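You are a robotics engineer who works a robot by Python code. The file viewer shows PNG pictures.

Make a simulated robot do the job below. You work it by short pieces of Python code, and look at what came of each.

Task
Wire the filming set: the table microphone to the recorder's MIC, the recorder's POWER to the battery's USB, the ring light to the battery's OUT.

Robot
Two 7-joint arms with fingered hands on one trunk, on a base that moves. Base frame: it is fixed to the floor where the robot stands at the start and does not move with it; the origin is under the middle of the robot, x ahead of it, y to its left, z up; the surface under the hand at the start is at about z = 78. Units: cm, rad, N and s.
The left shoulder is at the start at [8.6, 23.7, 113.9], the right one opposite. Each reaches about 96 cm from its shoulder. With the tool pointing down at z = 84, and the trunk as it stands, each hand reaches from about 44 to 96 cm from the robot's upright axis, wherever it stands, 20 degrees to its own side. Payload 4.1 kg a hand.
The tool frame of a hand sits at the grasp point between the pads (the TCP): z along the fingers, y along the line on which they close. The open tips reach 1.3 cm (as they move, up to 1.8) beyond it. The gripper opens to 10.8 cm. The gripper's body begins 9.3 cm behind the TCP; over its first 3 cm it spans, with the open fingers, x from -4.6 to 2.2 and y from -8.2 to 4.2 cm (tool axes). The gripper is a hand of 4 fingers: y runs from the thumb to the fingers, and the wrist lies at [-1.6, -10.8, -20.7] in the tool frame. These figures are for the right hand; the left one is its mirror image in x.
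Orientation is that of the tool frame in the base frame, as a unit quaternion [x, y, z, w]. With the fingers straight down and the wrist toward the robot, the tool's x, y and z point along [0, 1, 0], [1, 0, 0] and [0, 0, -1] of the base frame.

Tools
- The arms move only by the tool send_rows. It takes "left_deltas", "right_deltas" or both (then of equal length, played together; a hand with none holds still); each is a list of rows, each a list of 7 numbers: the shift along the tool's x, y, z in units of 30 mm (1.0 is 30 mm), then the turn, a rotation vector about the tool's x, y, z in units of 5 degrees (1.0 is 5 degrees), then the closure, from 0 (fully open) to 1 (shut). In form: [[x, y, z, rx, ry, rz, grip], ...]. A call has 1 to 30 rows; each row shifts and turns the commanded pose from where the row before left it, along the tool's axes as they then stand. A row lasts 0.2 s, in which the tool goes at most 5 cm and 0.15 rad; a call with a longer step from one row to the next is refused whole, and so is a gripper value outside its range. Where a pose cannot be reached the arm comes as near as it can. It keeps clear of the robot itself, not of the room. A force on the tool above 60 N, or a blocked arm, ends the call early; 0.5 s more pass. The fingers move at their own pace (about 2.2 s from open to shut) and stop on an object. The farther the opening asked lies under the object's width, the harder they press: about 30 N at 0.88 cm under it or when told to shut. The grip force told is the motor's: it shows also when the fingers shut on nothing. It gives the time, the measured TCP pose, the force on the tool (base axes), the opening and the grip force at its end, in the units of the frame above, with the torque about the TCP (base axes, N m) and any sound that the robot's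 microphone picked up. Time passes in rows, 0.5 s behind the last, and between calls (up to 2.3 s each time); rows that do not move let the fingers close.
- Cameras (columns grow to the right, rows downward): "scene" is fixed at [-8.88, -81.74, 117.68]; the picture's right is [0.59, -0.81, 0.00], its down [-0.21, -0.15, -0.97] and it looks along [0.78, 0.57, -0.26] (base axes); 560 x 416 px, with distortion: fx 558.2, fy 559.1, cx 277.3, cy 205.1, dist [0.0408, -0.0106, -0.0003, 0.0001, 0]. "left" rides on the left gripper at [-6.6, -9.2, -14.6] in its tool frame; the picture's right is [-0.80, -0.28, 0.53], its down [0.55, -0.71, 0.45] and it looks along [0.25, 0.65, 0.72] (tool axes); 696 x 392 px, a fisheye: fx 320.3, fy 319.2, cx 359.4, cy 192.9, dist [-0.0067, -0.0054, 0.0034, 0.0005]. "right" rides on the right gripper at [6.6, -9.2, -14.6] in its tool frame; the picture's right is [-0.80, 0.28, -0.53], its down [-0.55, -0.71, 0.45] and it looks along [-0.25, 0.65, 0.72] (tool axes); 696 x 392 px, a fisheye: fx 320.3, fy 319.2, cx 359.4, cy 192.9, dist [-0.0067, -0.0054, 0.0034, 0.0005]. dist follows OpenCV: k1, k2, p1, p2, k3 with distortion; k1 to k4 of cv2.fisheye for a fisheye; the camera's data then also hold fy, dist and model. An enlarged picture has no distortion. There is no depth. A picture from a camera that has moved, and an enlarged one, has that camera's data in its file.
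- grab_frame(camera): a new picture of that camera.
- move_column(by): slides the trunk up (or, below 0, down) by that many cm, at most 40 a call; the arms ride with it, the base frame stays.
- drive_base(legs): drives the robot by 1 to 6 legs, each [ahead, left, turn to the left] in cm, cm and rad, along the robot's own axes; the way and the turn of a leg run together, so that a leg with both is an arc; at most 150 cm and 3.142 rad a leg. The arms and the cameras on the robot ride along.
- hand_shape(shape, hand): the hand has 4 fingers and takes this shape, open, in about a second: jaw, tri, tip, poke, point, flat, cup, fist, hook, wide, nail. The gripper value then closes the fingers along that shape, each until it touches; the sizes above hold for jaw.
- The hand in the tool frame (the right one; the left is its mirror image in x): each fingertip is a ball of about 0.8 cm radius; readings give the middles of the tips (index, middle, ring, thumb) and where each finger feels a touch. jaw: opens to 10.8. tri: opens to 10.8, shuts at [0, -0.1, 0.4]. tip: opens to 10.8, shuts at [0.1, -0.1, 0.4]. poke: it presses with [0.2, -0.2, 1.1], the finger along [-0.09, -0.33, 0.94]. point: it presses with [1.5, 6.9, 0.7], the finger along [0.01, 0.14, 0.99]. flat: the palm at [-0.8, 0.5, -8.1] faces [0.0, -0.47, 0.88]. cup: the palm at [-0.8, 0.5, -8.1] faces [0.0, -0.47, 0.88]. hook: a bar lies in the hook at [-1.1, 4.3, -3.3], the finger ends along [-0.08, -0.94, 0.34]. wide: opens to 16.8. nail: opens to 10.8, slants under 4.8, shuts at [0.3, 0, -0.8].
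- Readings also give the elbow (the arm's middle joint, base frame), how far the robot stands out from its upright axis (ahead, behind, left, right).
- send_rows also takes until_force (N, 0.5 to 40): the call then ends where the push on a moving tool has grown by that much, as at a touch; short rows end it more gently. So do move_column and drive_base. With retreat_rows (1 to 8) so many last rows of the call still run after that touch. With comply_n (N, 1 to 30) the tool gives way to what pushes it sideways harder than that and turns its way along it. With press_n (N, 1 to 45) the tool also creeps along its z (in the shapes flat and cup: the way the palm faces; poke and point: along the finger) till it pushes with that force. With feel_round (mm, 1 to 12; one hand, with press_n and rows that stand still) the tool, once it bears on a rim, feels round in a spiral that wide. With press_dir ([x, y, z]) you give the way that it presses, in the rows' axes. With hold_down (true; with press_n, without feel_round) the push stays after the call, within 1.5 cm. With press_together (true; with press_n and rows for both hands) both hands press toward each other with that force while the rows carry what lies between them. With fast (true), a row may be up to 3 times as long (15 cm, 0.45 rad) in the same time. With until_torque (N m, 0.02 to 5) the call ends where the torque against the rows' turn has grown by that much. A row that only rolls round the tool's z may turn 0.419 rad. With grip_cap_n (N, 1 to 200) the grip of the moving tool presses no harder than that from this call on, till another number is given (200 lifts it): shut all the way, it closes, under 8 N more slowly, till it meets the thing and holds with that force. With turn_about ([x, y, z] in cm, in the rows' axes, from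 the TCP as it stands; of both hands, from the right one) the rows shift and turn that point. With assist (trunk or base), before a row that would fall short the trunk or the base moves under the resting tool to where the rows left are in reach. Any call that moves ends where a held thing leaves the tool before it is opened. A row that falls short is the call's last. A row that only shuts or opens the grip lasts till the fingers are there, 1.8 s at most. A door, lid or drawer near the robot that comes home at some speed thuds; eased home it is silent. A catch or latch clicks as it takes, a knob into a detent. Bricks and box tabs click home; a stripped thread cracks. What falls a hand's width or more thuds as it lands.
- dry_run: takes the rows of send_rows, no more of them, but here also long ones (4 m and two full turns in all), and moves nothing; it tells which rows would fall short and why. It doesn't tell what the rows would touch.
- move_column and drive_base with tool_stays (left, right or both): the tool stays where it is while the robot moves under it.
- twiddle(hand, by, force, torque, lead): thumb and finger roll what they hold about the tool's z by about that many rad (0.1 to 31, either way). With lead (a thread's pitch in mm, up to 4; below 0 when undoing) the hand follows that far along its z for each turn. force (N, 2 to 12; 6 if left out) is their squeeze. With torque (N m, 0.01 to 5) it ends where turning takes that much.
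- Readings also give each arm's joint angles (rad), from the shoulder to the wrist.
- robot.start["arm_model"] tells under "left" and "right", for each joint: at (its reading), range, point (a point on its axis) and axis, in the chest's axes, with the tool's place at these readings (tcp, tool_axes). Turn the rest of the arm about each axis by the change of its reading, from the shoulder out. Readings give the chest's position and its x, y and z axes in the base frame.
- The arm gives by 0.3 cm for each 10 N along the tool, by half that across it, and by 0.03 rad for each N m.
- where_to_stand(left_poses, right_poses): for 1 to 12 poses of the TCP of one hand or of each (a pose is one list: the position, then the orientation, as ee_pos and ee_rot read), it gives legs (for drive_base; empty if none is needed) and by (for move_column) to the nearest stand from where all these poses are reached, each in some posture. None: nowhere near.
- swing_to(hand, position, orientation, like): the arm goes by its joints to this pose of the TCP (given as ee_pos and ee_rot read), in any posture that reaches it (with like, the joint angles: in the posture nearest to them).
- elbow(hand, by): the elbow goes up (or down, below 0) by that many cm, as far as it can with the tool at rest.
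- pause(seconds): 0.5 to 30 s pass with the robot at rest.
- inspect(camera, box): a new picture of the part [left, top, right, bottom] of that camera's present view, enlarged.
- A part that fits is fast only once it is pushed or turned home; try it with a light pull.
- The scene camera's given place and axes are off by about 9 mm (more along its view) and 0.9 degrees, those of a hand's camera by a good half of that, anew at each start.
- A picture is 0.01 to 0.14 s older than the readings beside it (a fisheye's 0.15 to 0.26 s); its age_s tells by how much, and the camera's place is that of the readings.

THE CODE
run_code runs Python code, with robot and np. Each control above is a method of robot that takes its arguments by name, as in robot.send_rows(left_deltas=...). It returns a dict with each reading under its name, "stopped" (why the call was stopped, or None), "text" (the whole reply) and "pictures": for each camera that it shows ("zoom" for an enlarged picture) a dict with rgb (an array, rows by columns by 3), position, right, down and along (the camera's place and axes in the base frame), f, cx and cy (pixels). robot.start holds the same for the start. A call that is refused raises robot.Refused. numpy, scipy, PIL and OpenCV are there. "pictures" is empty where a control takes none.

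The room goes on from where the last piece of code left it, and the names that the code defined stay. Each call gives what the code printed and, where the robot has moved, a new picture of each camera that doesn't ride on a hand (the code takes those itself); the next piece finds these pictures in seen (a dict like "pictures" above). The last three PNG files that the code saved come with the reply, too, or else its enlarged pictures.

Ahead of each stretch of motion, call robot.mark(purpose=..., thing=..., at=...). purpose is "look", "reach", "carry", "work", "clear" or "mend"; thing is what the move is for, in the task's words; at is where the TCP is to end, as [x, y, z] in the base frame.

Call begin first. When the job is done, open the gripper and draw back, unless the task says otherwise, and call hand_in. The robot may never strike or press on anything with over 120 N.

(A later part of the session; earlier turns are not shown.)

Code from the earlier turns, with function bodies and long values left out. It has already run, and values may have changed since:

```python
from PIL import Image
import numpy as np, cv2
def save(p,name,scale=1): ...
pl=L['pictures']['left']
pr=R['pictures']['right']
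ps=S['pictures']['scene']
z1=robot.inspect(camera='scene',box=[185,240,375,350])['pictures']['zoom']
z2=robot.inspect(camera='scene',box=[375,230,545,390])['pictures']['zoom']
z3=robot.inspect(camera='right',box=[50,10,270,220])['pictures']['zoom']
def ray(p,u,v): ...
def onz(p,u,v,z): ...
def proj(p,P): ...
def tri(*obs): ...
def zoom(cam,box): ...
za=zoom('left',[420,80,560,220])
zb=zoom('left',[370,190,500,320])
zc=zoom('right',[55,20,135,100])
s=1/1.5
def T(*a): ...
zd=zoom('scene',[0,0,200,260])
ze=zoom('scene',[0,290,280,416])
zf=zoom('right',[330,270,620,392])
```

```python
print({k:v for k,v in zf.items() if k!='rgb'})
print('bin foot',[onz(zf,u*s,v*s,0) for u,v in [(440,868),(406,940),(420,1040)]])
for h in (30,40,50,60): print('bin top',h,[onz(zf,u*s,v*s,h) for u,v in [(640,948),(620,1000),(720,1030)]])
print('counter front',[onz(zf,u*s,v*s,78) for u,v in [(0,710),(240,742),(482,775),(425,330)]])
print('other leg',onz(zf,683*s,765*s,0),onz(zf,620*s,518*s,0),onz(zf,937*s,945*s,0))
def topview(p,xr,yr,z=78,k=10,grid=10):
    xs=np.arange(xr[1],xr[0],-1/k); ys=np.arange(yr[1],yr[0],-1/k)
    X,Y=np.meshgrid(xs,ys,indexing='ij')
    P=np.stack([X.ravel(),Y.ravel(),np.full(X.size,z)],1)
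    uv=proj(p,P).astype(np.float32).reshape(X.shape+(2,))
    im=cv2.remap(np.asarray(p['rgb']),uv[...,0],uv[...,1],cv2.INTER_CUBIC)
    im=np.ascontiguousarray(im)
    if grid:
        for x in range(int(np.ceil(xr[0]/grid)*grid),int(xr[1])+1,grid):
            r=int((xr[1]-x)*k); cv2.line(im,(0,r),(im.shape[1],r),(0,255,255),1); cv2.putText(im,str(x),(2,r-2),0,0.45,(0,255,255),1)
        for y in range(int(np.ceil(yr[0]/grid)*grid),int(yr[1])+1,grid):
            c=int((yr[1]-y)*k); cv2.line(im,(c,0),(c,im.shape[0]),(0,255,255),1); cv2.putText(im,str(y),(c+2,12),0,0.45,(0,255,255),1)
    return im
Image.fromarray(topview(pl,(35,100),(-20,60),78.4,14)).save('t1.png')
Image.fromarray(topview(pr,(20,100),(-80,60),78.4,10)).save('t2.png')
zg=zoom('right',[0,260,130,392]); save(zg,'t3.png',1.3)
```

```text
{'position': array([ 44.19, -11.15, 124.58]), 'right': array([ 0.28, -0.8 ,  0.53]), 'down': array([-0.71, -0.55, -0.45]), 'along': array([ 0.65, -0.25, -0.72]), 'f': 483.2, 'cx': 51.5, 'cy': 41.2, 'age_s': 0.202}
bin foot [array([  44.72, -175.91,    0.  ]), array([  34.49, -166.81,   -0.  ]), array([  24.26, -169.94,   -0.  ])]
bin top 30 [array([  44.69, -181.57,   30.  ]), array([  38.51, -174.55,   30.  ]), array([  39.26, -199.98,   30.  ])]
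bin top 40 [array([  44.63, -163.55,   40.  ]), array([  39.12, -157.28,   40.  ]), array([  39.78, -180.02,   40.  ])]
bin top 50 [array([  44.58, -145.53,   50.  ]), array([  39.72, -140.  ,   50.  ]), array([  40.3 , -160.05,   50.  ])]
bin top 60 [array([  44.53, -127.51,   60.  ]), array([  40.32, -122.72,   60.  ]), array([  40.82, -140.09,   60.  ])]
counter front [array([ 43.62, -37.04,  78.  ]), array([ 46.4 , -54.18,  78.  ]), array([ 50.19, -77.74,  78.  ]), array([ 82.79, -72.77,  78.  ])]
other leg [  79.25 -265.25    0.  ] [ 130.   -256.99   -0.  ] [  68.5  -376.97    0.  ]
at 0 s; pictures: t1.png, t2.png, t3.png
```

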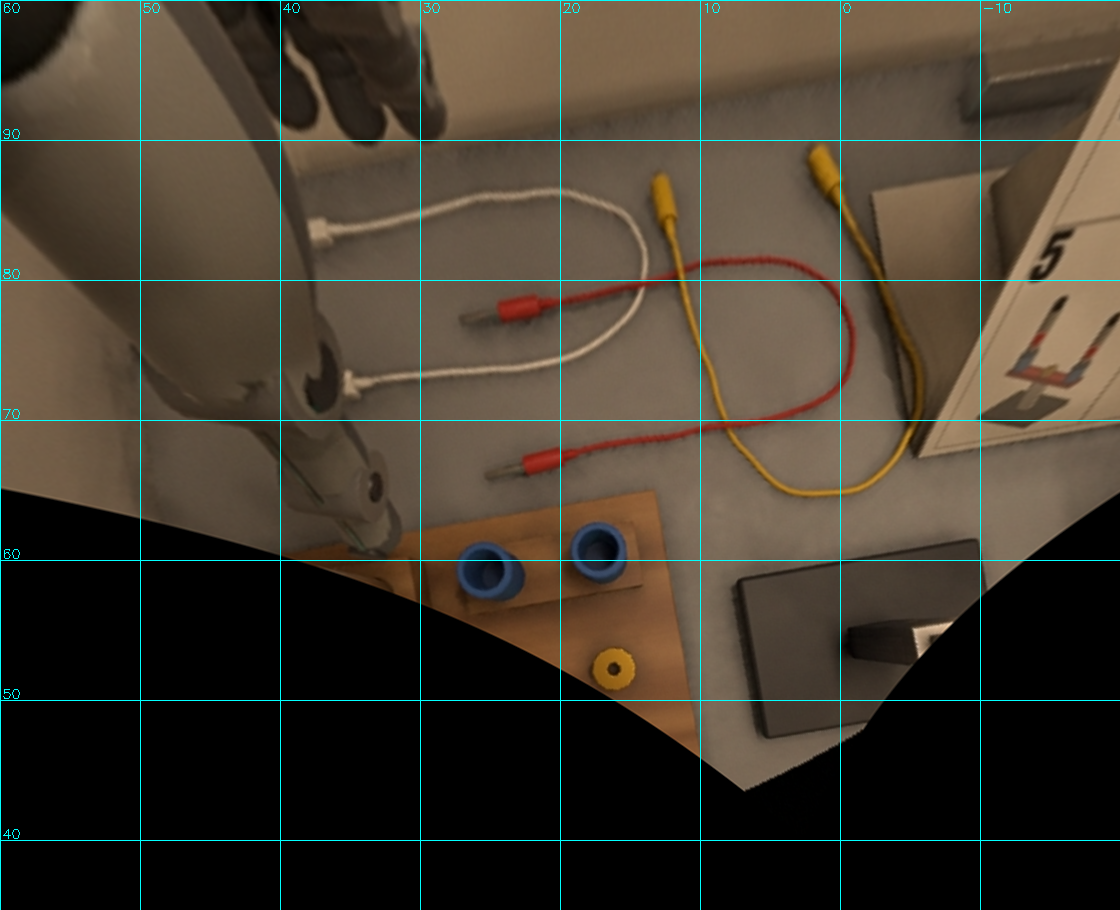

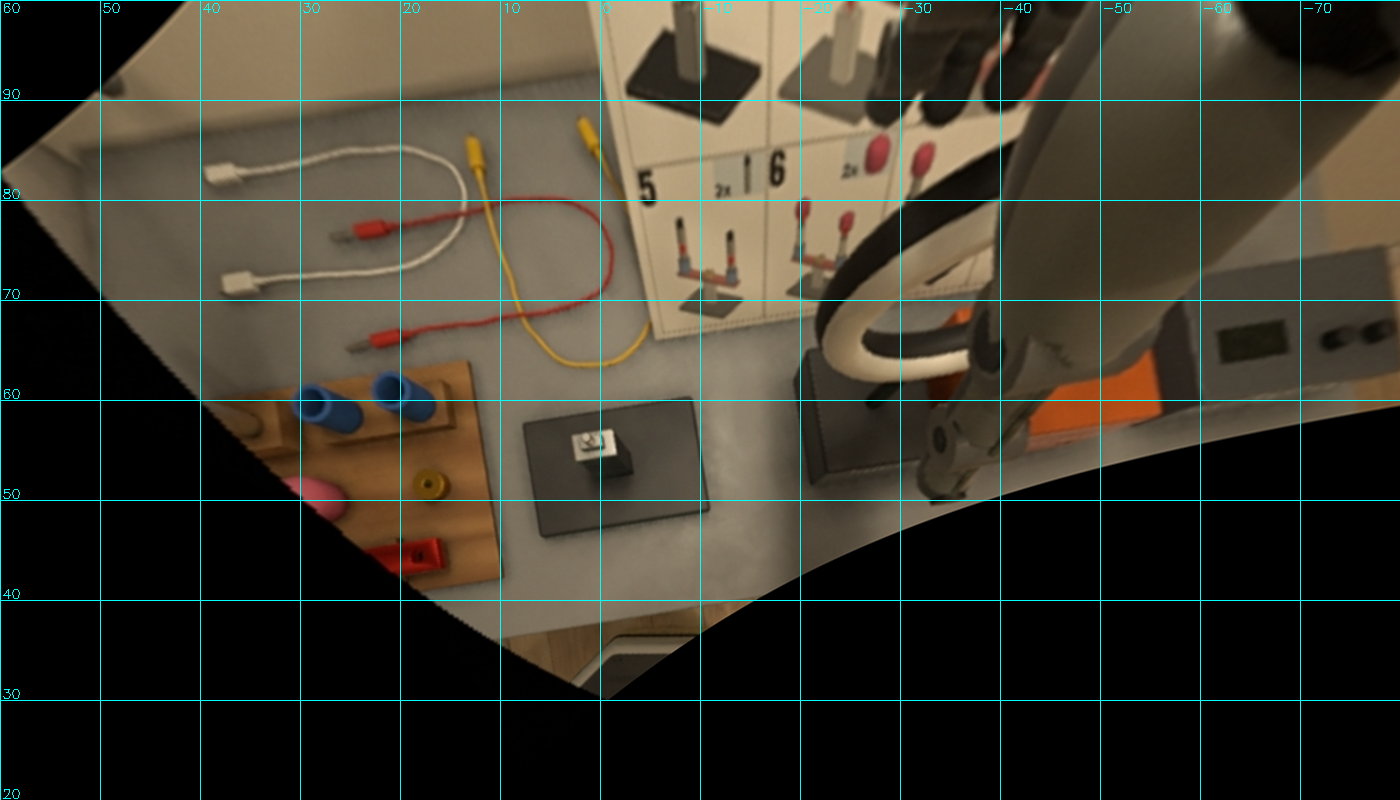

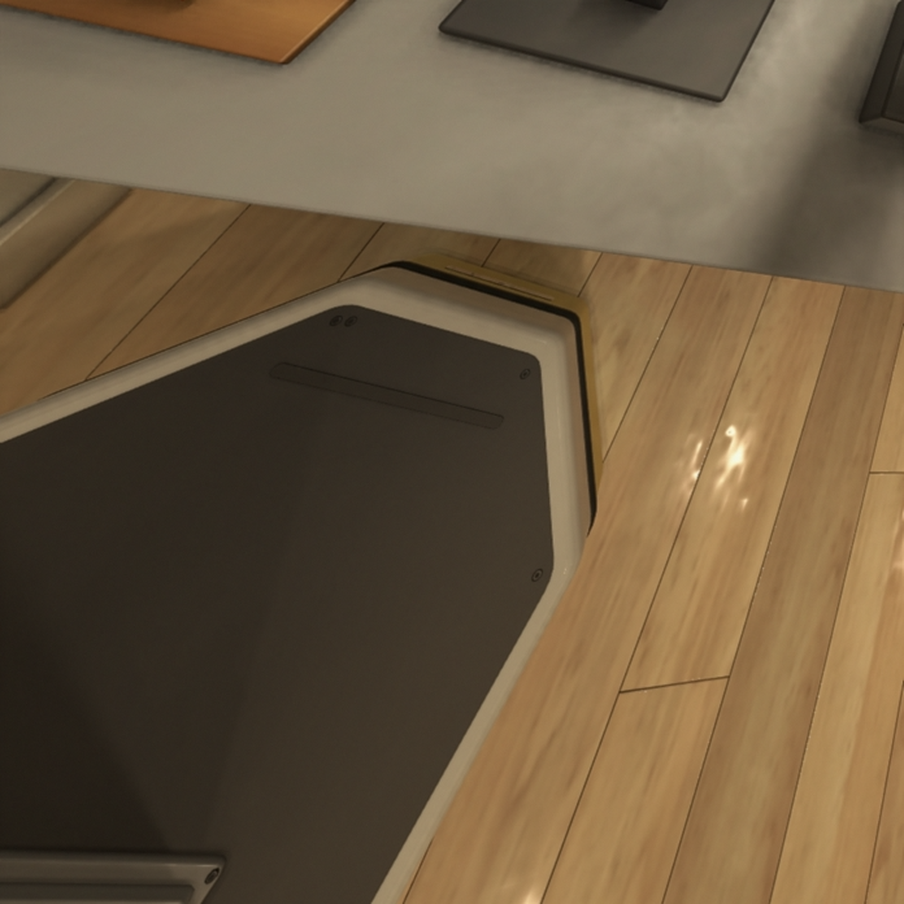

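```python
from scipy.spatial.transform import Rotation as Rot, Slerp
from scipy.optimize import least_squares
AM=robot.start['arm_model']
print('skirting',[onz(zg,u/1.3,v/1.3,0) for u,v in [(0,305),(130,190)]], 'base',[onz(zg,u/1.3,v/1.3,25) for u,v in [(400,262),(582,315),(595,520)]])
def fk(hand,q):
    m=AM[hand]; Rm=np.eye(3); t=np.zeros(3); pts=[]; axs=[]
    for i in range(7):
        p=np.array(m['point'][i]); a=np.array(m['axis'][i]); a=a/np.linalg.norm(a)
        pts.append(Rm@p+t); axs.append(Rm@a)
        Ri=Rot.from_rotvec(a*(q[i]-m['at'][i])).as_matrix()
        t=t+Rm@(p-Ri@p); Rm=Rm@Ri
    return Rm@np.array(m['tcp'])+t, Rm@np.array(m['tool_axes']).T, np.array(pts), np.array(axs)
def chest(r): return np.array(r['chest position']),np.array(r['chest axes']).T
def fkw(hand,q,ch):
    p,Rm,pts,axs=fk(hand,q); c,Rc=ch
    return Rc@p+c,Rc@Rm,pts@Rc.T+c,axs@Rc.T
st=robot.start
for h in ('left','right'):
    p,Rm,pts,axs=fkw(h,st[h+'_joint angles'],chest(st)); print(h,p,st[h+'_ee_pos']); print(pts)
def ori(yaw,tilt,roll=0):
    # plug direction at yaw (deg), fingers tilted toward plug tip by tilt
    d=np.array([np.cos(np.radians(yaw)),np.sin(np.radians(yaw)),0]); a=np.radians(tilt); Z=np.array([0,0,1.])
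    z=np.sin(a)*d-np.cos(a)*Z; x=np.cos(a)*d+np.sin(a)*Z
    M=np.stack([x,np.cross(z,x),z],1)
    return Rot.from_rotvec(d*np.radians(roll)).as_matrix()@M
def ik(hand,P,Rt,ch,q0,w=0.02):
    rg=np.array(AM[hand]['range']); q0=np.clip(q0,rg[:,0]+.011,rg[:,1]-.011)
    def res(q):
        p,Rm,_,_=fkw(hand,q,ch)
        return np.r_[(p-P),20*Rot.from_matrix(Rm@Rt.T).as_rotvec(),w*(q-q0)]
    r=least_squares(res,q0,bounds=(rg[:,0]+.01,rg[:,1]-.01))
    return r.x,np.linalg.norm(r.fun[:6])
def mkchest(x,y,hd,z=113.2): return np.array([x+0.28,y,z]),Rot.from_euler('z',hd,degrees=True).as_matrix()
qL=np.array(st['left_joint angles']); qR=np.array(st['right_joint angles'])
ch0=chest(st)
for n,h,P,Rt in [('redN','right',[66.6,21.2,79],ori(105,25)),('redF','right',[77.4,23,79],ori(100,25)),('redN','left',[66.6,21.2,79],ori(105,25)),('redF','left',[77.4,23,79],ori(100,25)),('y1','left',[85.5,12.7,79],ori(8,30)),('y1','right',[85.5,12.7,79],ori(8,30)),('A','right',[72,36,79],ori(97,25)),('C','left',[83,37.5,79],ori(97,25))]:
    q,e=ik(h,np.array(P),Rt,ch0,qL if h=='left' else qR); pts=fkw(h,q,ch0)[2]
    print(n,h,round(e,2),q,'elbow',pts[3],'wrist',pts[5])
```

```text
skirting [array([11.36, 42.42,  0.  ]), array([22.52, 43.84,  0.  ])] base [array([27.62,  8.8 , 25.  ]), array([ 27.9 , -11.55,  25.  ]), array([ 13.26, -25.64,  25.  ])]
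left [ 63.32  21.85 100.95] [63.87, 21.78, 100.64]
[[  6.95  16.67 113.2 ]
 [  8.57  23.82 113.9 ]
 [ 16.75  29.26 107.95]
 [ 38.06  40.42  95.71]
 [ 43.54  33.89 102.71]
 [ 52.46  23.47 121.62]
 [ 55.78  23.47 117.24]]
right [ 52.85 -17.46 110.35] [53.41, -17.69, 110.01]
[[  6.95 -16.46 113.2 ]
 [  9.09 -23.29 114.91]
 [ 16.59 -31.9  116.14]
 [ 36.03 -50.07 120.6 ]
 [ 41.29 -41.87 125.78]
 [ 41.96 -19.1  131.02]
 [ 45.29 -19.1  126.63]]
redN right 0.0 [ 1.14  0.19 -0.99  1.1  -2.3   0.87 -2.19] elbow [ 43.93 -21.27  98.74] wrist [58.79  8.54 97.08]
redF right 0.0 [ 1.32 -0.09 -0.76  0.28 -2.09  0.65 -2.7 ] elbow [ 43.05  -9.3  103.68] wrist [68.52 11.06 97.08]
redN left 0.0 [ 0.77  0.49 -0.89  1.69  0.14 -1.88  1.  ] elbow [36.38 36.17 90.45] wrist [58.03 11.37 98.44]
redF left 0.0 [ 0.92  0.44 -0.87  1.29  0.21 -1.56  0.84] elbow [40.32 33.11 94.33] wrist [68.   13.96 98.44]
y1 left 0.0 [ 0.97  0.36 -0.5   1.03  1.05 -1.01 -1.19] elbow [41.85 30.29 95.77] wrist [75.14 22.18 97.73]
y1 right 5.76 [ 1.48 -0.22 -0.9   0.12 -2.85  1.16 -0.77] elbow [ 41.19  -3.29 108.09] wrist [66.43 15.73 96.59]
A right 1.78 [ 1.41 -0.37 -0.19  0.12 -2.85  0.57 -2.42] elbow [ 38.94  -0.69 106.3 ] wrist [60.69 23.11 96.74]
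C left 0.0 [ 0.94  0.57 -0.78  1.03  0.31 -1.23  0.59] elbow [40.27 37.42 96.95] wrist [73.14 28.96 98.44]
at 0 s; pictures: none, as the robot has not moved
```

```python
robot.mark(purpose='reach',thing='microphone lead',at=[66.6,21.2,79])
r=robot.hand_shape(shape='nail',hand='left'); print(r['text'])
L=robot.grab_frame(camera='left')['pictures']['left']; save(L,'l0.png',2)
zz=zoom('scene',[30,80,150,170]); save(zz,'z1.png',1.5)
zz=zoom('right',[40,0,160,60]); save(zz,'z2.png',1.5)
```

```text
time: 0.9
left_ee_pos: [63.84, 21.78, 100.65]
left_ee_rot: [0.707, 0.707, 0.0, -0.001]
left_contact_force: [-0.8, -0.9, 0.0]
left_torque: [-0.02, -0.02, 0.02]
left_width: 10.22
left_finger_force: 0.0
left_shape: nail
left_fingertips: [[-0.05, 6.14, 0.32], [1.04, -0.42, -4.55], [2.7, -0.75, -5.73], [0.62, -6.1, 0.26]]
left_joint angles: [0.845, 0.604, -0.332, 2.119, 0.641, -2.019, 0.826]
left_elbow: [38.46, 40.27, 95.69]
right_ee_pos: [53.38, -17.7, 110.02]
right_ee_rot: [0.707, 0.707, -0.001, -0.001]
right_contact_force: [-0.4, 0.5, -0.2]
right_torque: [-0.01, -0.01, 0.0]
right_width: 10.81
right_finger_force: 0.0
right_shape: jaw
right_fingertips: [[0.93, 6.08, 0.44], [-1.03, 6.15, 0.39], [-2.77, 6.2, -0.08], [-0.78, -6.14, 0.23]]
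right_joint angles: [1.391, 1.145, -0.712, 2.058, -1.838, 1.738, -2.019]
right_elbow: [36.0, -50.21, 120.52]
trunk travel left (down, up): [-63.9, 30.1]
robot x, y, heading: [0.14, 0.21, 0.005]
stands out: [70.8, 28.9, 48.3, 57.9]
chest position: [0.42, 0.08, 113.17]
chest axes: [[1.0, 0.0, -0.0042], [0.0, 1.0, 0.0003], [0.0042, -0.0003, 1.0]]
at 1 s; pictures: scene, l0.png, z1.png, z2.png
```

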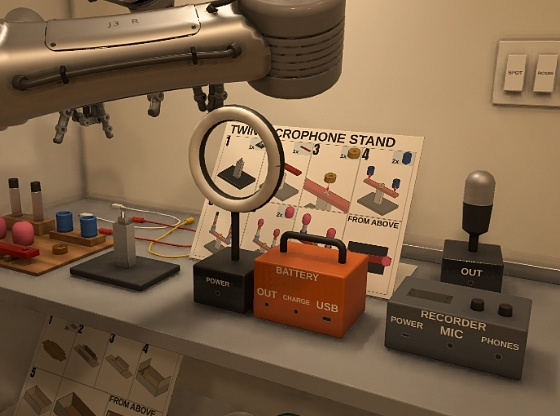

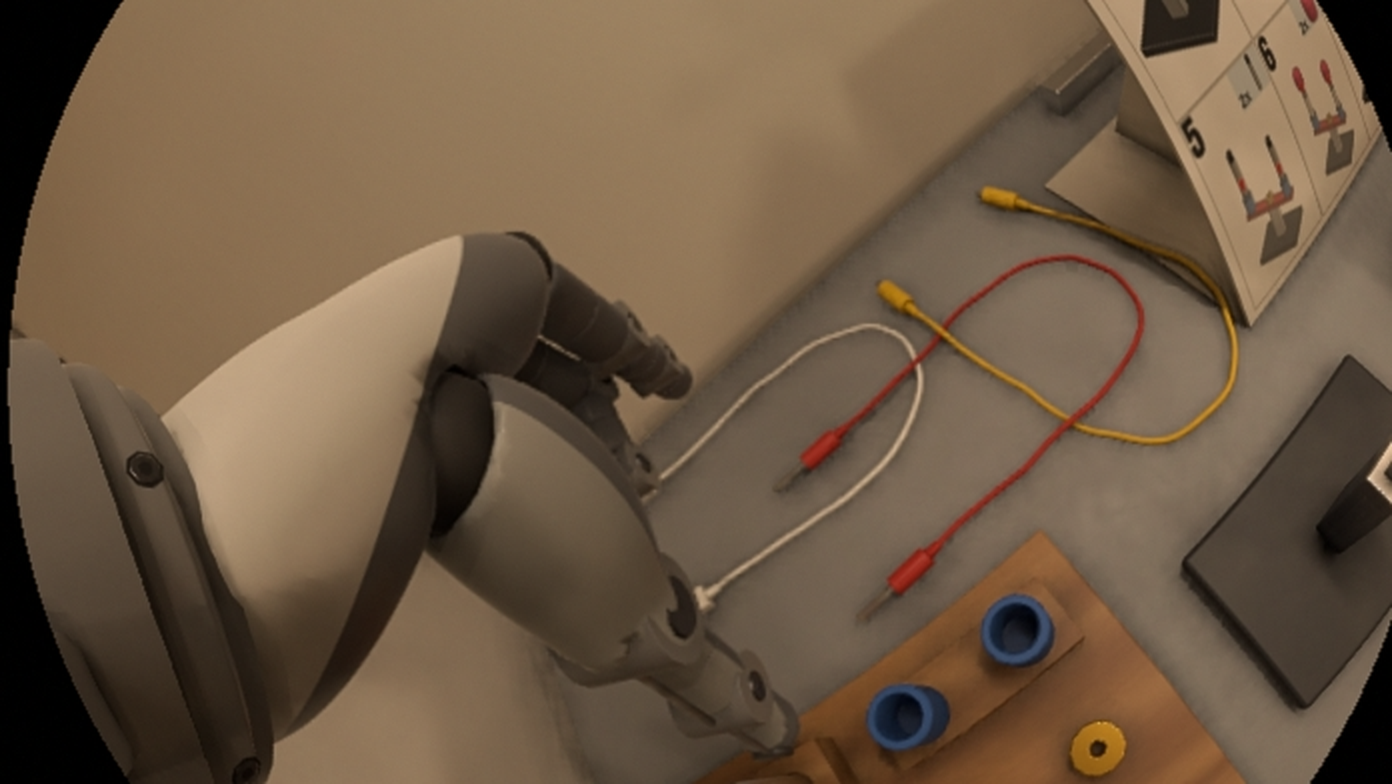

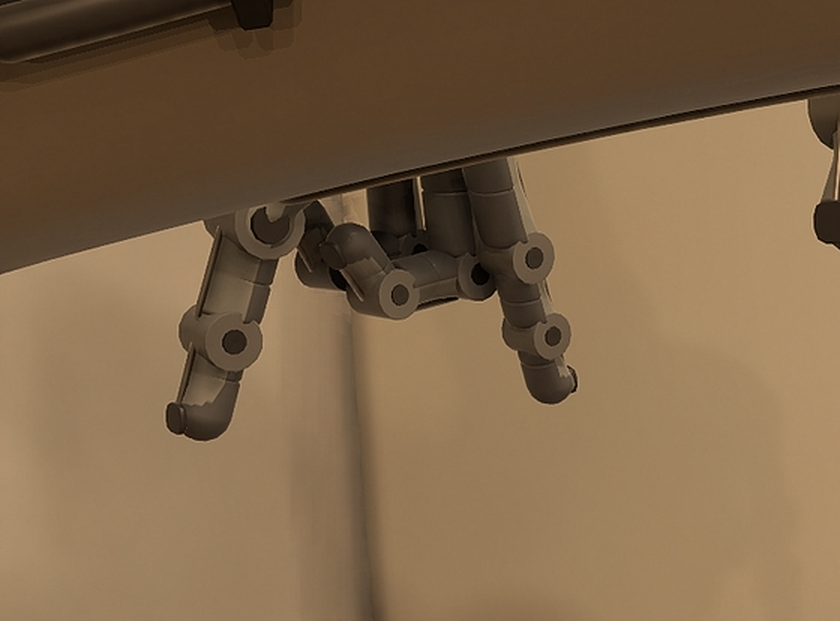

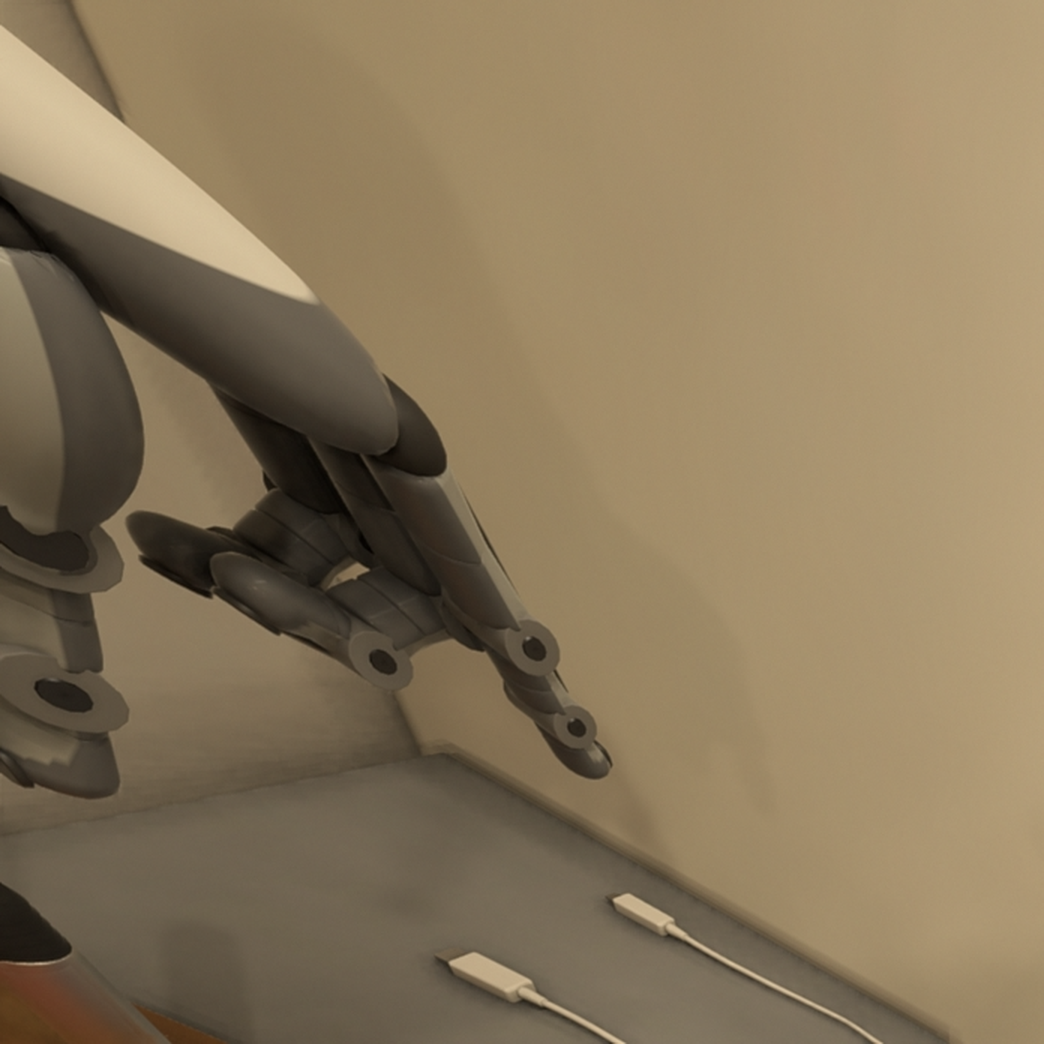

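```python
TH=np.radians(9); nn=np.array([np.cos(TH),np.sin(TH),0]); bb=np.array([-np.sin(TH),np.cos(TH),0]); ZZ=np.array([0,0,1.])
def onplane(p,u,v,P0,N):
    o,d=ray(p,u,v); return o+d*((np.array(P0)-o)@N)/(d@N)
def tf(P): P=np.array(P); return np.stack([P@nn,P@bb,P[...,2]],-1)
F0=np.array([54.12,-30.98,78])
print('ring',[onplane(ps,u/2.5,v/2.5,F0+5*nn,nn) for u,v in [(585,263),(600,530),(472,385),(708,405)]])
print('post top',tri((pr,286/2,463/2),(ps,306/2.5,522/2.5)))
print('cup1 top',tri((pr,155/2,275/2),(pl,1016/2,630/2),(ps,221/2.5,543/2.5)))
print('cup2 top',tri((pr,95/2,240/2),(pl,900/2,718/2),(ps,161/2.5,533/2.5)))
print('tubes',[onplane(ps,u/2.5,v/2.5,[60.3,17.3,0],nn) for u,v in [(89,454),(33,446)]])
print('card TR',onz(ps,1062/2.5,342/2.5,104.7))
print('mic top',onplane(ps,1200/2.5,427/2.5,[85.3,-54.4,0],nn))
print('handle',[onplane(z1,u*s,v*s,F0+5*nn,nn) for u,v in [(450,30),(690,70)]], 'bat top',onplane(z1,700*s,238*s,F0,nn))
socks={}
for n,(u,v) in dict(ring=(144,301),out=(361,353),chg=(489,383),usb=(626,416)).items(): socks[n]=onplane(z1,u*s,v*s,F0,nn)
for n,(u,v) in dict(pow=(222,408),mic=(394,447),ph=(578,490)).items(): socks[n]=onplane(z2,u*s,v*s,[57.69,-51.79,78],nn)
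socks['micout']=onplane(z2,473*s,204*s,[79.17,-51.59,85],nn)
for n in socks: print(n,socks[n],tf(socks[n]))
zA=zoom('right',[60,50,90,80]); zC=zoom('right',[95,22,125,52]); save(zA,'z1.png',1.3); save(zC,'z2.png',1.3)
zU=zoom('scene',[310,305,345,330]); zP=zoom('scene',[388,320,423,345])
Image.fromarray(np.vstack([zU['rgb'],zP['rgb']])).save('z3.png')
for z in (zA,zC,zU,zP): print(z['rgb'].shape,z['f'],z['cx'],z['cy'])
```

```text
ring [array([ 58.12, -24.25, 110.41]), array([ 58.23, -24.98,  93.3 ]), array([ 56.71, -15.36, 102.06]), array([ 59.46, -32.73, 102.21])]
post top (array([52.69, -2.37, 91.43]), [0.1, 0.1])
cup1 top (array([59.11, 16.83, 84.9 ]), [0.47, 0.49, 0.42])
cup2 top (array([57.93, 23.52, 84.88]), [0.5, 0.51, 0.44])
tubes [array([57.72, 33.62, 90.77]), array([56.59, 40.71, 90.78])]
card TR [ 81.23 -46.29 104.7 ]
mic top [ 85.33 -54.6   99.22]
handle [array([ 59.57, -33.4 ,  91.22]), array([ 60.99, -42.36,  91.11])] bat top [ 56.42 -45.49  87.27]
ring [ 53.06 -24.32  80.77] [ 48.61 -32.32  80.77]
out [ 54.48 -33.24  80.62] [ 48.61 -41.35  80.62]
chg [ 55.25 -38.14  80.57] [ 48.61 -46.32  80.57]
usb [ 56.04 -43.12  80.48] [ 48.61 -51.36  80.48]
pow [ 58.12 -54.54  80.6 ] [ 48.88 -62.96  80.6 ]
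mic [ 59.06 -60.42  80.56] [ 48.88 -68.91  80.56]
ph [ 59.99 -66.28  80.49] [ 48.88 -74.85  80.49]
micout [ 79.92 -56.31  81.46] [ 70.12 -68.12  81.46]
(696, 696, 3) 2002.4 3114.9 1602.5
(696, 696, 3) 2411.5 3095.2 2075.0
(414, 560, 3) 8742.0 -505.4 -1547.7
(414, 560, 3) 8742.0 -1719.6 -1777.5
at 1 s; pictures: z1.png, z2.png, z3.png
```

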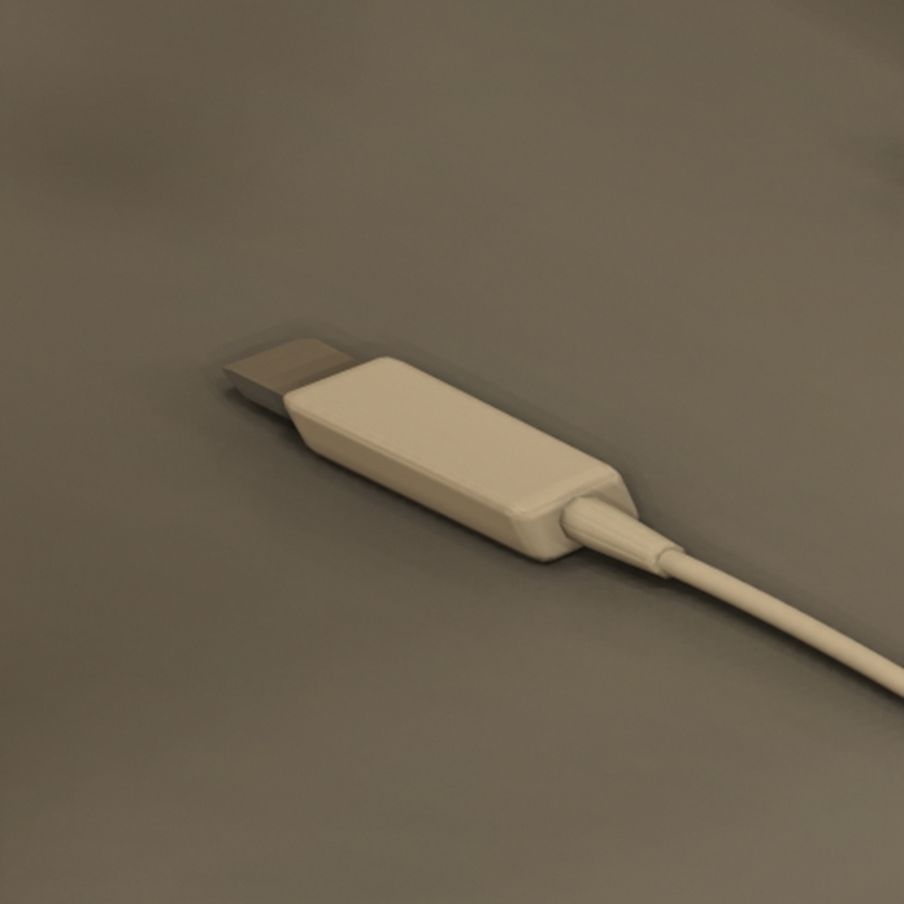

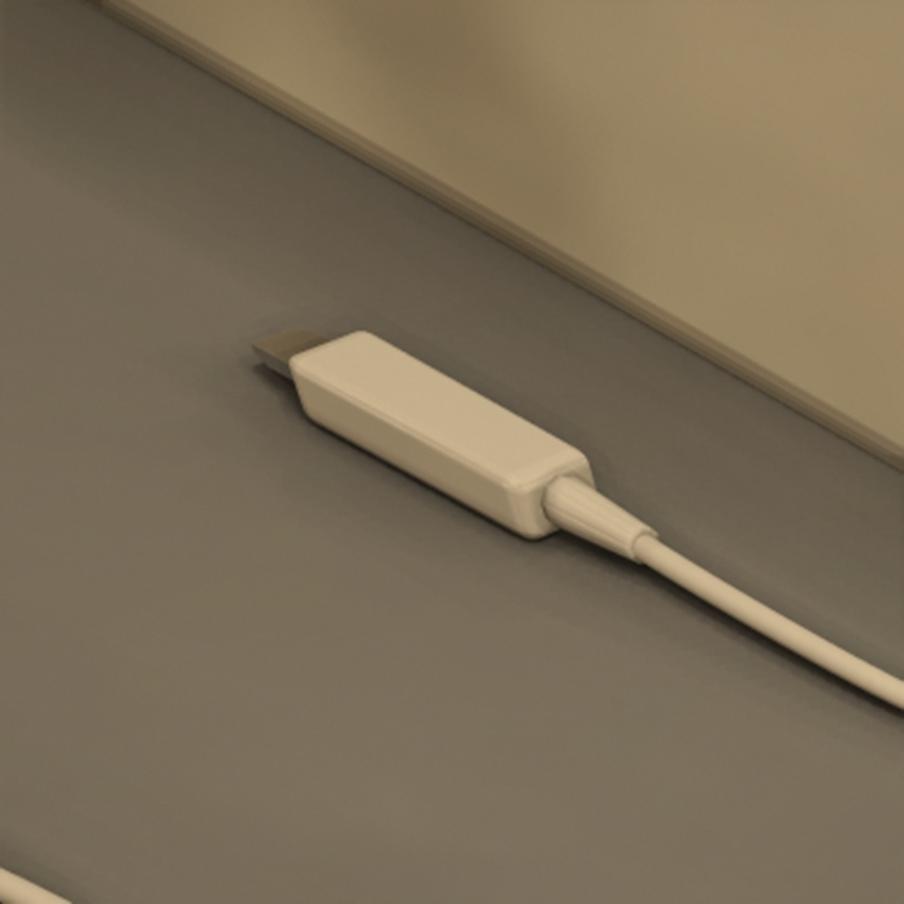

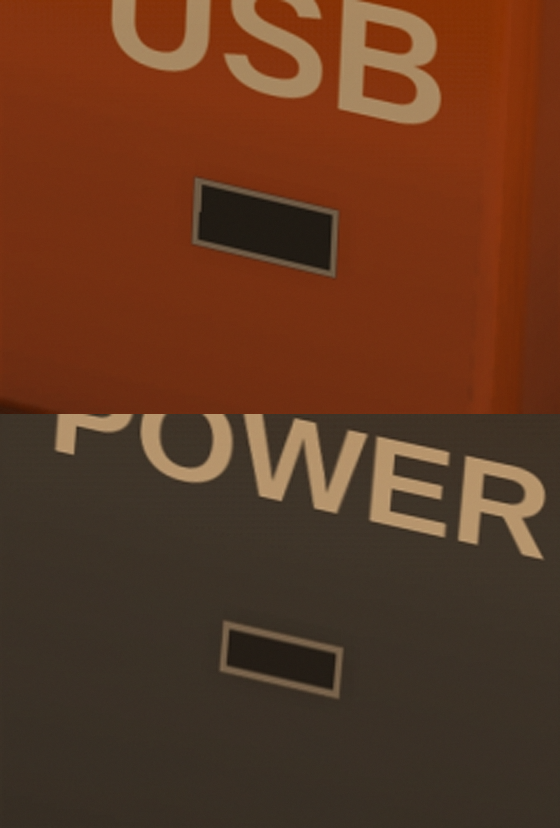

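```python
k=1/1.3
for nm,z,top,bot,tip in [('A',zA,[(283,395),(390,355),(620,470),(516,517)],(540,562),[(222,368),(315,338)]),('C',zC,[(288,358),(365,330),(588,457),(514,489)],(530,541),[(252,344),(305,325)])]:
    B=onz(z,bot[0]*k,bot[1]*k,78)
    best=min(np.arange(78.3,79.4,0.02),key=lambda h:np.linalg.norm((onz(z,top[3][0]*k,top[3][1]*k,h)-B)[:2]))
    C=np.array([onz(z,u*k,v*k,best) for u,v in top]); print(nm,'h',best,'w',np.linalg.norm(C[0]-C[1]),np.linalg.norm(C[2]-C[3]),'l',np.linalg.norm(C[0]-C[3]),'ctr',C.mean(0),'yaw',np.degrees(np.arctan2(*(C[0]+C[1]-C[2]-C[3])[[1,0]])))
    Tp=np.array([onz(z,u*k,v*k,best-0.2) for u,v in tip]); print('  tip',Tp,np.linalg.norm(Tp[0]-Tp[1]),np.linalg.norm(Tp.mean(0)[:2]-C[:2].mean(0)[:2]))
print('usb sock',[tf(onplane(zU,u,v,F0,nn)) for u,v in [(201,185),(333,214),(331,269),(199,240)]])
print('c sock',[tf(onplane(zP,u,v-414,[57.69,-51.79,78],nn)) for u,v in [(228,628),(338,652),(335,691),(226,667)]])
for nm,z,pts in [('redN',zb,[(450,903),(577,780),(703,660),(750,617),(548,750),(608,812)]),('redF',zb,[(127,403),(234,306),(342,207),(381,173),(213,283),(257,330)]),('y1',za,[(115,527),(132,535),(210,593),(236,616),(150,519),(117,557)]),('y2',za,[(448,229),(476,234),(597,247),(638,253),(486,203),(472,263)])]:
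    P=np.array([onz(z,u*s,v*s,78.7) for u,v in pts]); d=P[1]-P[2]
    print(nm,'ctr',(P[1]+P[2])/2,'yaw',np.degrees(np.arctan2(d[1],d[0])).round(1),'pin',np.linalg.norm(P[0]-P[1]).round(2),'body',np.linalg.norm(d).round(2),'relief',np.linalg.norm(P[2]-P[3]).round(2),'dia',np.linalg.norm(P[4]-P[5]).round(2))
for nm,pts in dict(red=[(940,543),(1020,470),(1075,420),(1125,360),(1142,315),(1115,273),(1065,257),(1010,273),(947,325),(900,378),(843,430)],yellow=[(918,313),(947,335),(1010,380),(1075,425),(1150,441),(1205,415),(1235,355),(1222,300),(1180,260),(1100,225),(1025,205)],white=[(655,487),(750,395),(820,342),(872,327),(910,348),(921,385),(895,445),(840,503),(718,590)]).items():
    P=np.array([onz(pl,u/2,v/2,78.2) for u,v in pts]); print(nm,np.linalg.norm(np.diff(P,axis=0),axis=1).sum())
```

```text
A h 78.7799999999999 w 1.5493219825802438 1.6776457650607104 l 2.7200554182192085 ctr [71.65 35.87 78.78] yaw 97.7139564070257
  tip [[70.67 37.92 78.58]
 [71.92 38.06 78.58]] 1.2595324769170235 0.8006525764524354
C h 78.7999999999999 w 1.2561725472460161 1.3217237663222225 l 2.7240594010726293 ctr [82.5  37.53 78.8 ] yaw 97.47734013531347
  tip [[81.71 39.33 78.6 ]
 [82.55 39.45 78.6 ]] 0.8542872566552399 0.5457304401236508
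usb sock [array([ 48.61, -50.69,  80.79]), array([ 48.61, -52.03,  80.79]), array([ 48.61, -52.02,  80.22]), array([ 48.61, -50.68,  80.22])]
c sock [array([ 48.88, -62.47,  80.8 ]), array([ 48.88, -63.45,  80.8 ]), array([ 48.88, -63.44,  80.42]), array([ 48.88, -62.47,  80.42])]
redN ctr [66.89 21.1  78.7 ] yaw 104.9 pin 2.86 body 2.79 relief 1.01 dia 1.34
redF ctr [77.64 22.84 78.7 ] yaw 102.3 pin 2.83 body 2.83 relief 0.99 dia 1.47
y1 ctr [85.28 12.58 78.7 ] yaw 12.1 pin 0.6 body 3.05 relief 1.04 dia 1.28
y2 ctr [87.31  1.3  78.7 ] yaw 30.8 pin 0.76 body 2.98 relief 0.97 dia 1.88
red 48.42590575936765
yellow 49.126593831530414
white 48.856398342872694
at 1 s; pictures: none, as the robot has not moved
```

```python
HS=np.array([[0.3,3.3,-1.8,1.1],[0.5,4,-4,1.2],[0.9,3,-8.5,1.4],[-1,1.3,-2.8,1.1],[-1,3.8,-3.5,1.2],[-1,3,-8.5,1.4],[-2.8,1,-4,1.1],[-2.8,3.5,-4,1.2],[-3.2,2.7,-8.5,1.4],
 [0,-3.8,-2,1.3],[0,-4.8,-5.5,1.6],[0.1,-5.5,-10,2.3],[-1.2,-1,-11,3.5],[-1.4,-4.5,-13.5,3.7],[-1.6,-7.4,-16.4,4.5],[-1.6,-10.8,-20.7,6.5],[6.6,-9.2,-14.6,2.8],[7,-10.5,-16.2,2.8]])
def hand_sph(hand,P,Rm):
    H=HS.copy()
    if hand=='left': H[:,0]*=-1
    return np.c_[H[:,:3]@Rm.T+P,H[:,3]]
def arm_sph(hand,q,ch):
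    p,Rm,pts,axs=fkw(hand,q,ch)
    out=[np.r_[pts[1]+(pts[3]-pts[1])*t,6.5] for t in (0,.25,.5,.75)]+[np.r_[pts[3],7.5]]+[np.r_[pts[3]+(pts[5]-pts[3])*t,5.8] for t in (.2,.4,.6,.8)]
    return np.array(out)
def sbox(T,lo,hi):
    d=np.maximum(np.array(lo)-T,T-np.array(hi)); return np.linalg.norm(np.maximum(d,0),axis=1)+np.minimum(d.max(1),0)
def scyl(P,c,r,top):
    d=np.c_[np.linalg.norm(P[:,:2]-np.array(c),axis=1)-r,P[:,2]-top]; return np.linalg.norm(np.maximum(d,0),axis=1)+np.minimum(d.max(1),0)
def env(S):
    P=S[:,:3];T=tf(P);D={}
    D['table']=sbox(T,[37,-85,74],[95,40,78])
    D['wall']=92.3-T[:,0]; D['lwall']=39.3-T[:,1]
    rc=tf([58.1,-24.2,101.8]); q=T-rc; D['ring']=np.hypot(np.hypot(q[:,1],q[:,2])-7.7,q[:,0])-1.5
    D['ringpole']=scyl(P,[58.1,-24.2],0.7,94)
    D['ringbase']=sbox(T,[48,-37.3,78],[58.6,-27.3,85]); D['bat']=sbox(T,[48.2,-53.9,78],[58.8,-39,87.5]); D['handle']=sbox(T,[52.6,-51.6,78],[54.6,-41,91.5])
    D['rec']=sbox(T,[48.4,-77.8,78],[59.3,-60.1,85.6]); D['knobs']=sbox(T,[52.5,-76,78],[55.5,-70,87.2])
    D['micbase']=sbox(T,[70,-73,78],[80,-63,85.2]); D['mic']=scyl(P,[85.2,-55],2.6,99.5)
    D['post']=scyl(P,[52.9,-2.2],2,91.6); D['standbase']=sbox(T,[46.5,-18.7,78],[58.5,-1.7,79.5])
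    D['cup1']=scyl(P,[59.5,17],1.9,85); D['cup2']=scyl(P,[58.3,23.8],1.9,85); D['tube1']=scyl(P,[57.7,33],1.2,91); D['tube2']=scyl(P,[56.6,40],1.2,91)
    D['balls']=sbox(T,[48,14,78],[56,34,85]); D['board']=sbox(T,[43,3,78],[65.8,38,78.8])
    a0=np.array([64.7,78.]); e=np.array([13.5,26.7]); Ln=np.linalg.norm(e); e/=Ln
    w=T[:,[0,2]]-a0; U=np.c_[w@e,w@np.array([e[1],-e[0]]),T[:,1]]
    D['card']=sbox(U,[0,-0.3,-57.5],[Ln,0.3,-15.5])
    return {k:(v-S[:,3]) for k,v in D.items()}
def worst(S,n=2,skip=()):
    D=env(S); L=sorted([(round(float(v.min()),1),k,int(v.argmin())) for k,v in D.items() if k not in skip]); return L[:n]
def postures(hand,P,Rt,ch,q0):
    # follow the self-motion from a first solution
    rg=np.array(AM[hand]['range']); q,e=ik(hand,P,Rt,ch,q0)
    if e>0.1: return []
    out=[q]
    for sg in (1,-1):
        qq=q.copy(); prev=None; lst=[]
        for i in range(25):
            p,Rm,pts,axs=fkw(hand,qq,ch); J=np.r_[np.cross(axs,p-pts).T,axs.T*20]
            v=np.linalg.svd(J)[2][-1]
            if prev is None: v=v*sg*np.sign(v[2])
            elif v@prev<0: v=-v
            prev=v; q2,e=ik(hand,P,Rt,ch,qq+0.3*v)
            if e>0.1 or np.linalg.norm(q2-qq)<0.1: break
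            qq=q2; lst.append(qq)
        out=out+lst if sg==1 else lst[::-1]+out
    return out
def show(n,h,P,Rt,ch,q0=None,step=2):
    P=np.array(P,float); print('==',n,h,'hand',worst(hand_sph(h,P,Rt),3))
    for q in postures(h,P,Rt,ch,(qL if h=='left' else qR) if q0 is None else q0)[::step]:
        print('  ',q,'elb',fkw(h,q,ch)[2][3].round(0),worst(arm_sph(h,q,ch)))
for chx in (ch0,mkchest(5,-3,15,120)):
    print('########',chx[0])
    show('redN','right',[66.7,21.1,78.8],ori(105,20),chx)
    show('y1','left',[85.3,12.6,78.8],ori(12,15),chx)
    show('redF','left',[77.5,22.8,78.8],ori(102,40),chx)
    show('A','right',[71.7,35.9,78.8],ori(97.7,20),chx)
```

```text
######## [  0.42   0.08 113.17]
== redN right hand [(-0.3, 'cup1', 10), (0.6, 'board', 9), (1.4, 'table', 9)]
   [ 1.89  0.06 -2.51  1.24  0.01 -0.12 -2.99] elb [ 45. -10. 121.] [(7.0, 'post', 8), (11.0, 'ring', 6)]
   [ 1.91  0.03 -2.54  1.15 -0.38 -0.04 -2.56] elb [ 44.  -9. 122.] [(7.1, 'post', 8), (11.6, 'ring', 6)]
   [ 1.9   0.03 -2.48  1.08 -0.8   0.04 -2.17] elb [ 44.  -9. 121.] [(7.0, 'post', 8), (11.6, 'ring', 6)]
   [ 1.85  0.07 -2.32  1.03 -1.25  0.17 -1.86] elb [ 45. -10. 120.] [(6.7, 'post', 8), (10.4, 'ring', 6)]
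   [ 1.71  0.16 -2.    1.03 -1.64  0.38 -1.78] elb [ 46. -14. 117.] [(5.8, 'post', 8), (6.2, 'ring', 4)]
   [ 1.51  0.22 -1.61  1.05 -1.94  0.61 -1.89] elb [ 47. -18. 111.] [(1.9, 'ring', 4), (4.5, 'post', 8)]
   [ 1.28  0.21 -1.22  1.07 -2.21  0.83 -2.06] elb [ 46. -20. 104.] [(1.7, 'ring', 5), (2.7, 'post', 7)]
   [ 1.07  0.12 -0.83  1.1  -2.47  1.02 -2.28] elb [ 43. -19.  96.] [(-0.2, 'post', 7), (4.7, 'ring', 5)]
   [ 0.89 -0.05 -0.46  1.15 -2.75  1.16 -2.54] elb [ 38. -16.  91.] [(-2.3, 'post', 7), (5.2, 'table', 4)]
== y1 left hand [(1.4, 'table', 0), (3.0, 'wall', 7), (10.9, 'cup1', 16)]
   [ 1.46  0.23 -1.95  0.15  2.85 -0.97 -1.56] elb [ 47.  20. 108.] [(11.0, 'lwall', 0), (11.2, 'wall', 8)]
   [ 1.49  0.32 -1.91  0.36  2.78 -0.86 -1.51] elb [ 47.  23. 110.] [(11.0, 'wall', 8), (11.1, 'lwall', 0)]
   [ 1.43  0.41 -1.59  0.54  2.36 -0.82 -1.35] elb [ 47.  26. 110.] [(10.8, 'tube1', 6), (10.9, 'wall', 8)]
   [ 1.33  0.44 -1.23  0.64  1.93 -0.88 -1.21] elb [ 47.  28. 108.] [(8.8, 'tube1', 6), (10.9, 'wall', 8)]
   [ 1.22  0.38 -0.84  0.66  1.53 -1.01 -1.17] elb [ 46.  28. 104.] [(7.0, 'tube1', 6), (10.9, 'lwall', 0)]
   [ 1.16  0.27 -0.42  0.62  1.15 -1.15 -1.23] elb [ 45.  25. 102.] [(6.8, 'tube1', 6), (9.4, 'balls', 4)]
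   [ 1.19  0.15 -0.    0.53  0.78 -1.24 -1.35] elb [ 45.  22. 102.] [(8.2, 'tube1', 6), (9.6, 'balls', 4)]
   [ 1.27  0.08  0.42  0.4   0.43 -1.24 -1.48] elb [ 46.  19. 105.] [(10.2, 'tube1', 6), (10.9, 'lwall', 0)]
   [ 1.36  0.1   0.7   0.2   0.19 -1.16 -1.56] elb [ 47.  20. 108.] [(11.0, 'lwall', 0), (11.2, 'wall', 8)]
   [ 1.39  0.14  0.41  0.11  0.48 -1.1  -1.55] elb [ 47.  20. 110.] [(11.0, 'lwall', 0), (11.1, 'wall', 8)]
   [ 1.4   0.16 -0.01  0.08  0.91 -1.07 -1.54] elb [ 47.  20. 110.] [(11.0, 'lwall', 0), (11.1, 'wall', 8)]
   [ 1.41  0.18 -0.44  0.07  1.33 -1.06 -1.54] elb [ 47.  19. 110.] [(11.0, 'lwall', 0), (11.2, 'wall', 8)]
   [ 1.41  0.19 -0.86  0.07  1.75 -1.04 -1.54] elb [ 47.  18. 109.] [(11.0, 'lwall', 0), (11.2, 'wall', 8)]
   [ 1.42  0.2  -1.28  0.08  2.18 -1.02 -1.54] elb [ 47.  18. 109.] [(11.0, 'lwall', 0), (11.2, 'wall', 8)]
   [ 1.44  0.21 -1.7   0.1   2.6  -1.   -1.55] elb [ 47.  19. 108.] [(11.0, 'lwall', 0), (11.2, 'wall', 8)]
== redF left hand [(0.9, 'table', 0), (6.8, 'card', 17), (6.8, 'wall', 1)]
   [ 1.76  0.28 -2.56  1.29  1.36 -1.    1.54] elb [ 47.  20. 120.] [(10.9, 'cup1', 8), (11.2, 'lwall', 0)]
   [ 1.6   0.44 -2.2   1.27  1.1  -1.25  1.43] elb [ 47.  26. 116.] [(9.8, 'cup1', 8), (11.1, 'lwall', 0)]
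   [ 1.39  0.5  -1.81  1.24  0.81 -1.46  1.27] elb [ 46.  30. 109.] [(8.4, 'cup1', 8), (9.2, 'lwall', 4)]
   [ 1.18  0.47 -1.42  1.18  0.51 -1.6   1.06] elb [ 45.  31. 102.] [(7.0, 'cup1', 8), (7.4, 'tube1', 6)]
   [ 1.02  0.36 -1.05  1.1   0.17 -1.65  0.83] elb [42. 29. 96.] [(3.7, 'balls', 4), (5.0, 'cup1', 7)]
   [ 0.91  0.2  -0.69  1.01 -0.19 -1.61  0.61] elb [40. 25. 92.] [(0.7, 'balls', 4), (3.4, 'cup1', 7)]
   [ 0.86  0.02 -0.32  0.93 -0.56 -1.5   0.42] elb [38. 19. 90.] [(1.3, 'balls', 4), (3.0, 'cup1', 7)]
   [ 0.87 -0.15  0.08  0.87 -0.92 -1.35  0.29] elb [37. 14. 90.] [(4.0, 'cup1', 7), (4.5, 'board', 4)]
   [ 0.94 -0.3   0.49  0.85 -1.26 -1.19  0.22] elb [36.  9. 92.] [(4.1, 'post', 6), (5.6, 'cup1', 7)]
   [ 1.02 -0.39  0.82  0.84 -1.52 -1.06  0.2 ] elb [36.  6. 94.] [(2.8, 'post', 6), (6.9, 'cup1', 7)]
== A right hand [(1.4, 'table', 9), (2.9, 'tube1', 16), (4.2, 'tube2', 16)]
######## [  5.28  -3.   120.  ]
== redN right hand [(-0.3, 'cup1', 10), (0.6, 'board', 9), (1.4, 'table', 9)]
   [ 1.93 -0.03 -2.56  1.41 -2.69  0.37  0.04] elb [ 48.   2. 129.] [(9.5, 'post', 8), (14.4, 'cup1', 8)]
   [ 1.85  0.11 -2.39  1.37 -2.48  0.4  -0.39] elb [ 52.  -3. 128.] [(9.0, 'post', 8), (14.5, 'cup1', 8)]
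   [ 1.7   0.29 -2.14  1.36 -2.36  0.51 -0.84] elb [ 55.  -9. 125.] [(8.0, 'post', 8), (10.7, 'ring', 6)]
   [ 1.48  0.42 -1.8   1.37 -2.36  0.67 -1.22] elb [ 57. -16. 119.] [(1.9, 'ring', 4), (6.5, 'post', 8)]
   [ 1.22  0.47 -1.42  1.38 -2.44  0.85 -1.54] elb [ 56. -21. 110.] [(-6.9, 'ring', 4), (4.7, 'post', 8)]
   [ 0.96  0.41 -1.03  1.4  -2.58  1.01 -1.85] elb [ 53. -23. 102.] [(-4.3, 'ring', 5), (1.8, 'ringpole', 4)]
   [ 0.73  0.27 -0.67  1.43 -2.75  1.14 -2.16] elb [ 47. -21.  94.] [(-1.1, 'post', 7), (1.4, 'ring', 5)]
== y1 left hand [(1.4, 'table', 0), (3.0, 'wall', 7), (10.9, 'cup1', 16)]
== redF left hand [(0.9, 'table', 0), (6.8, 'card', 17), (6.8, 'wall', 1)]
   [ 1.65 -0.01 -2.55  1.05  1.33 -0.97  1.48] elb [ 46.  18. 119.] [(10.7, 'cup1', 8), (11.9, 'post', 8)]
   [ 1.49  0.12 -2.17  1.02  1.   -1.19  1.36] elb [ 45.  24. 115.] [(9.7, 'cup1', 8), (12.3, 'post', 8)]
   [ 1.3   0.16 -1.79  0.97  0.67 -1.36  1.18] elb [ 44.  27. 109.] [(8.4, 'cup1', 8), (11.3, 'cup2', 7)]
   [ 1.12  0.12 -1.41  0.89  0.32 -1.43  0.97] elb [ 41.  26. 103.] [(7.3, 'cup1', 8), (9.3, 'cup2', 7)]
   [ 0.98  0.01 -1.04  0.79 -0.05 -1.42  0.77] elb [39. 23. 99.] [(6.5, 'cup1', 7), (7.9, 'balls', 5)]
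   [ 0.9  -0.12 -0.65  0.7  -0.42 -1.34  0.61] elb [37. 19. 98.] [(6.1, 'cup1', 7), (7.3, 'balls', 5)]
   [ 0.88 -0.26 -0.24  0.63 -0.8  -1.23  0.5 ] elb [37. 15. 97.] [(6.5, 'cup1', 7), (6.9, 'post', 7)]
   [ 0.9  -0.38  0.18  0.59 -1.18 -1.11  0.44] elb [36. 12. 98.] [(5.9, 'post', 7), (7.2, 'cup1', 8)]
== A right hand [(1.4, 'table', 9), (2.9, 'tube1', 16), (4.2, 'tube2', 16)]
   [ 1.62 -0.15 -2.56  0.52 -0.96  0.37 -1.78] elb [ 48.   2. 116.] [(9.1, 'tube1', 8), (10.6, 'cup2', 8)]
   [ 1.56 -0.1  -2.22  0.49 -1.37  0.47 -1.72] elb [ 49.   1. 115.] [(9.2, 'tube1', 8), (10.4, 'cup2', 8)]
   [ 1.47 -0.06 -1.83  0.49 -1.79  0.58 -1.72] elb [ 49.  -1. 113.] [(9.2, 'tube1', 8), (10.0, 'cup2', 8)]
   [ 1.35 -0.03 -1.42  0.52 -2.19  0.7  -1.78] elb [ 50.  -2. 110.] [(8.6, 'ring', 4), (9.1, 'tube1', 8)]
   [ 1.22 -0.05 -1.    0.58 -2.56  0.81 -1.9 ] elb [ 49.  -3. 107.] [(6.9, 'ring', 4), (8.0, 'post', 5)]
   [ 1.11 -0.1  -0.65  0.64 -2.85  0.89 -2.04] elb [ 47.  -4. 104.] [(5.2, 'post', 4), (7.1, 'ring', 4)]
at 1 s; pictures: none, as the robot has not moved
```

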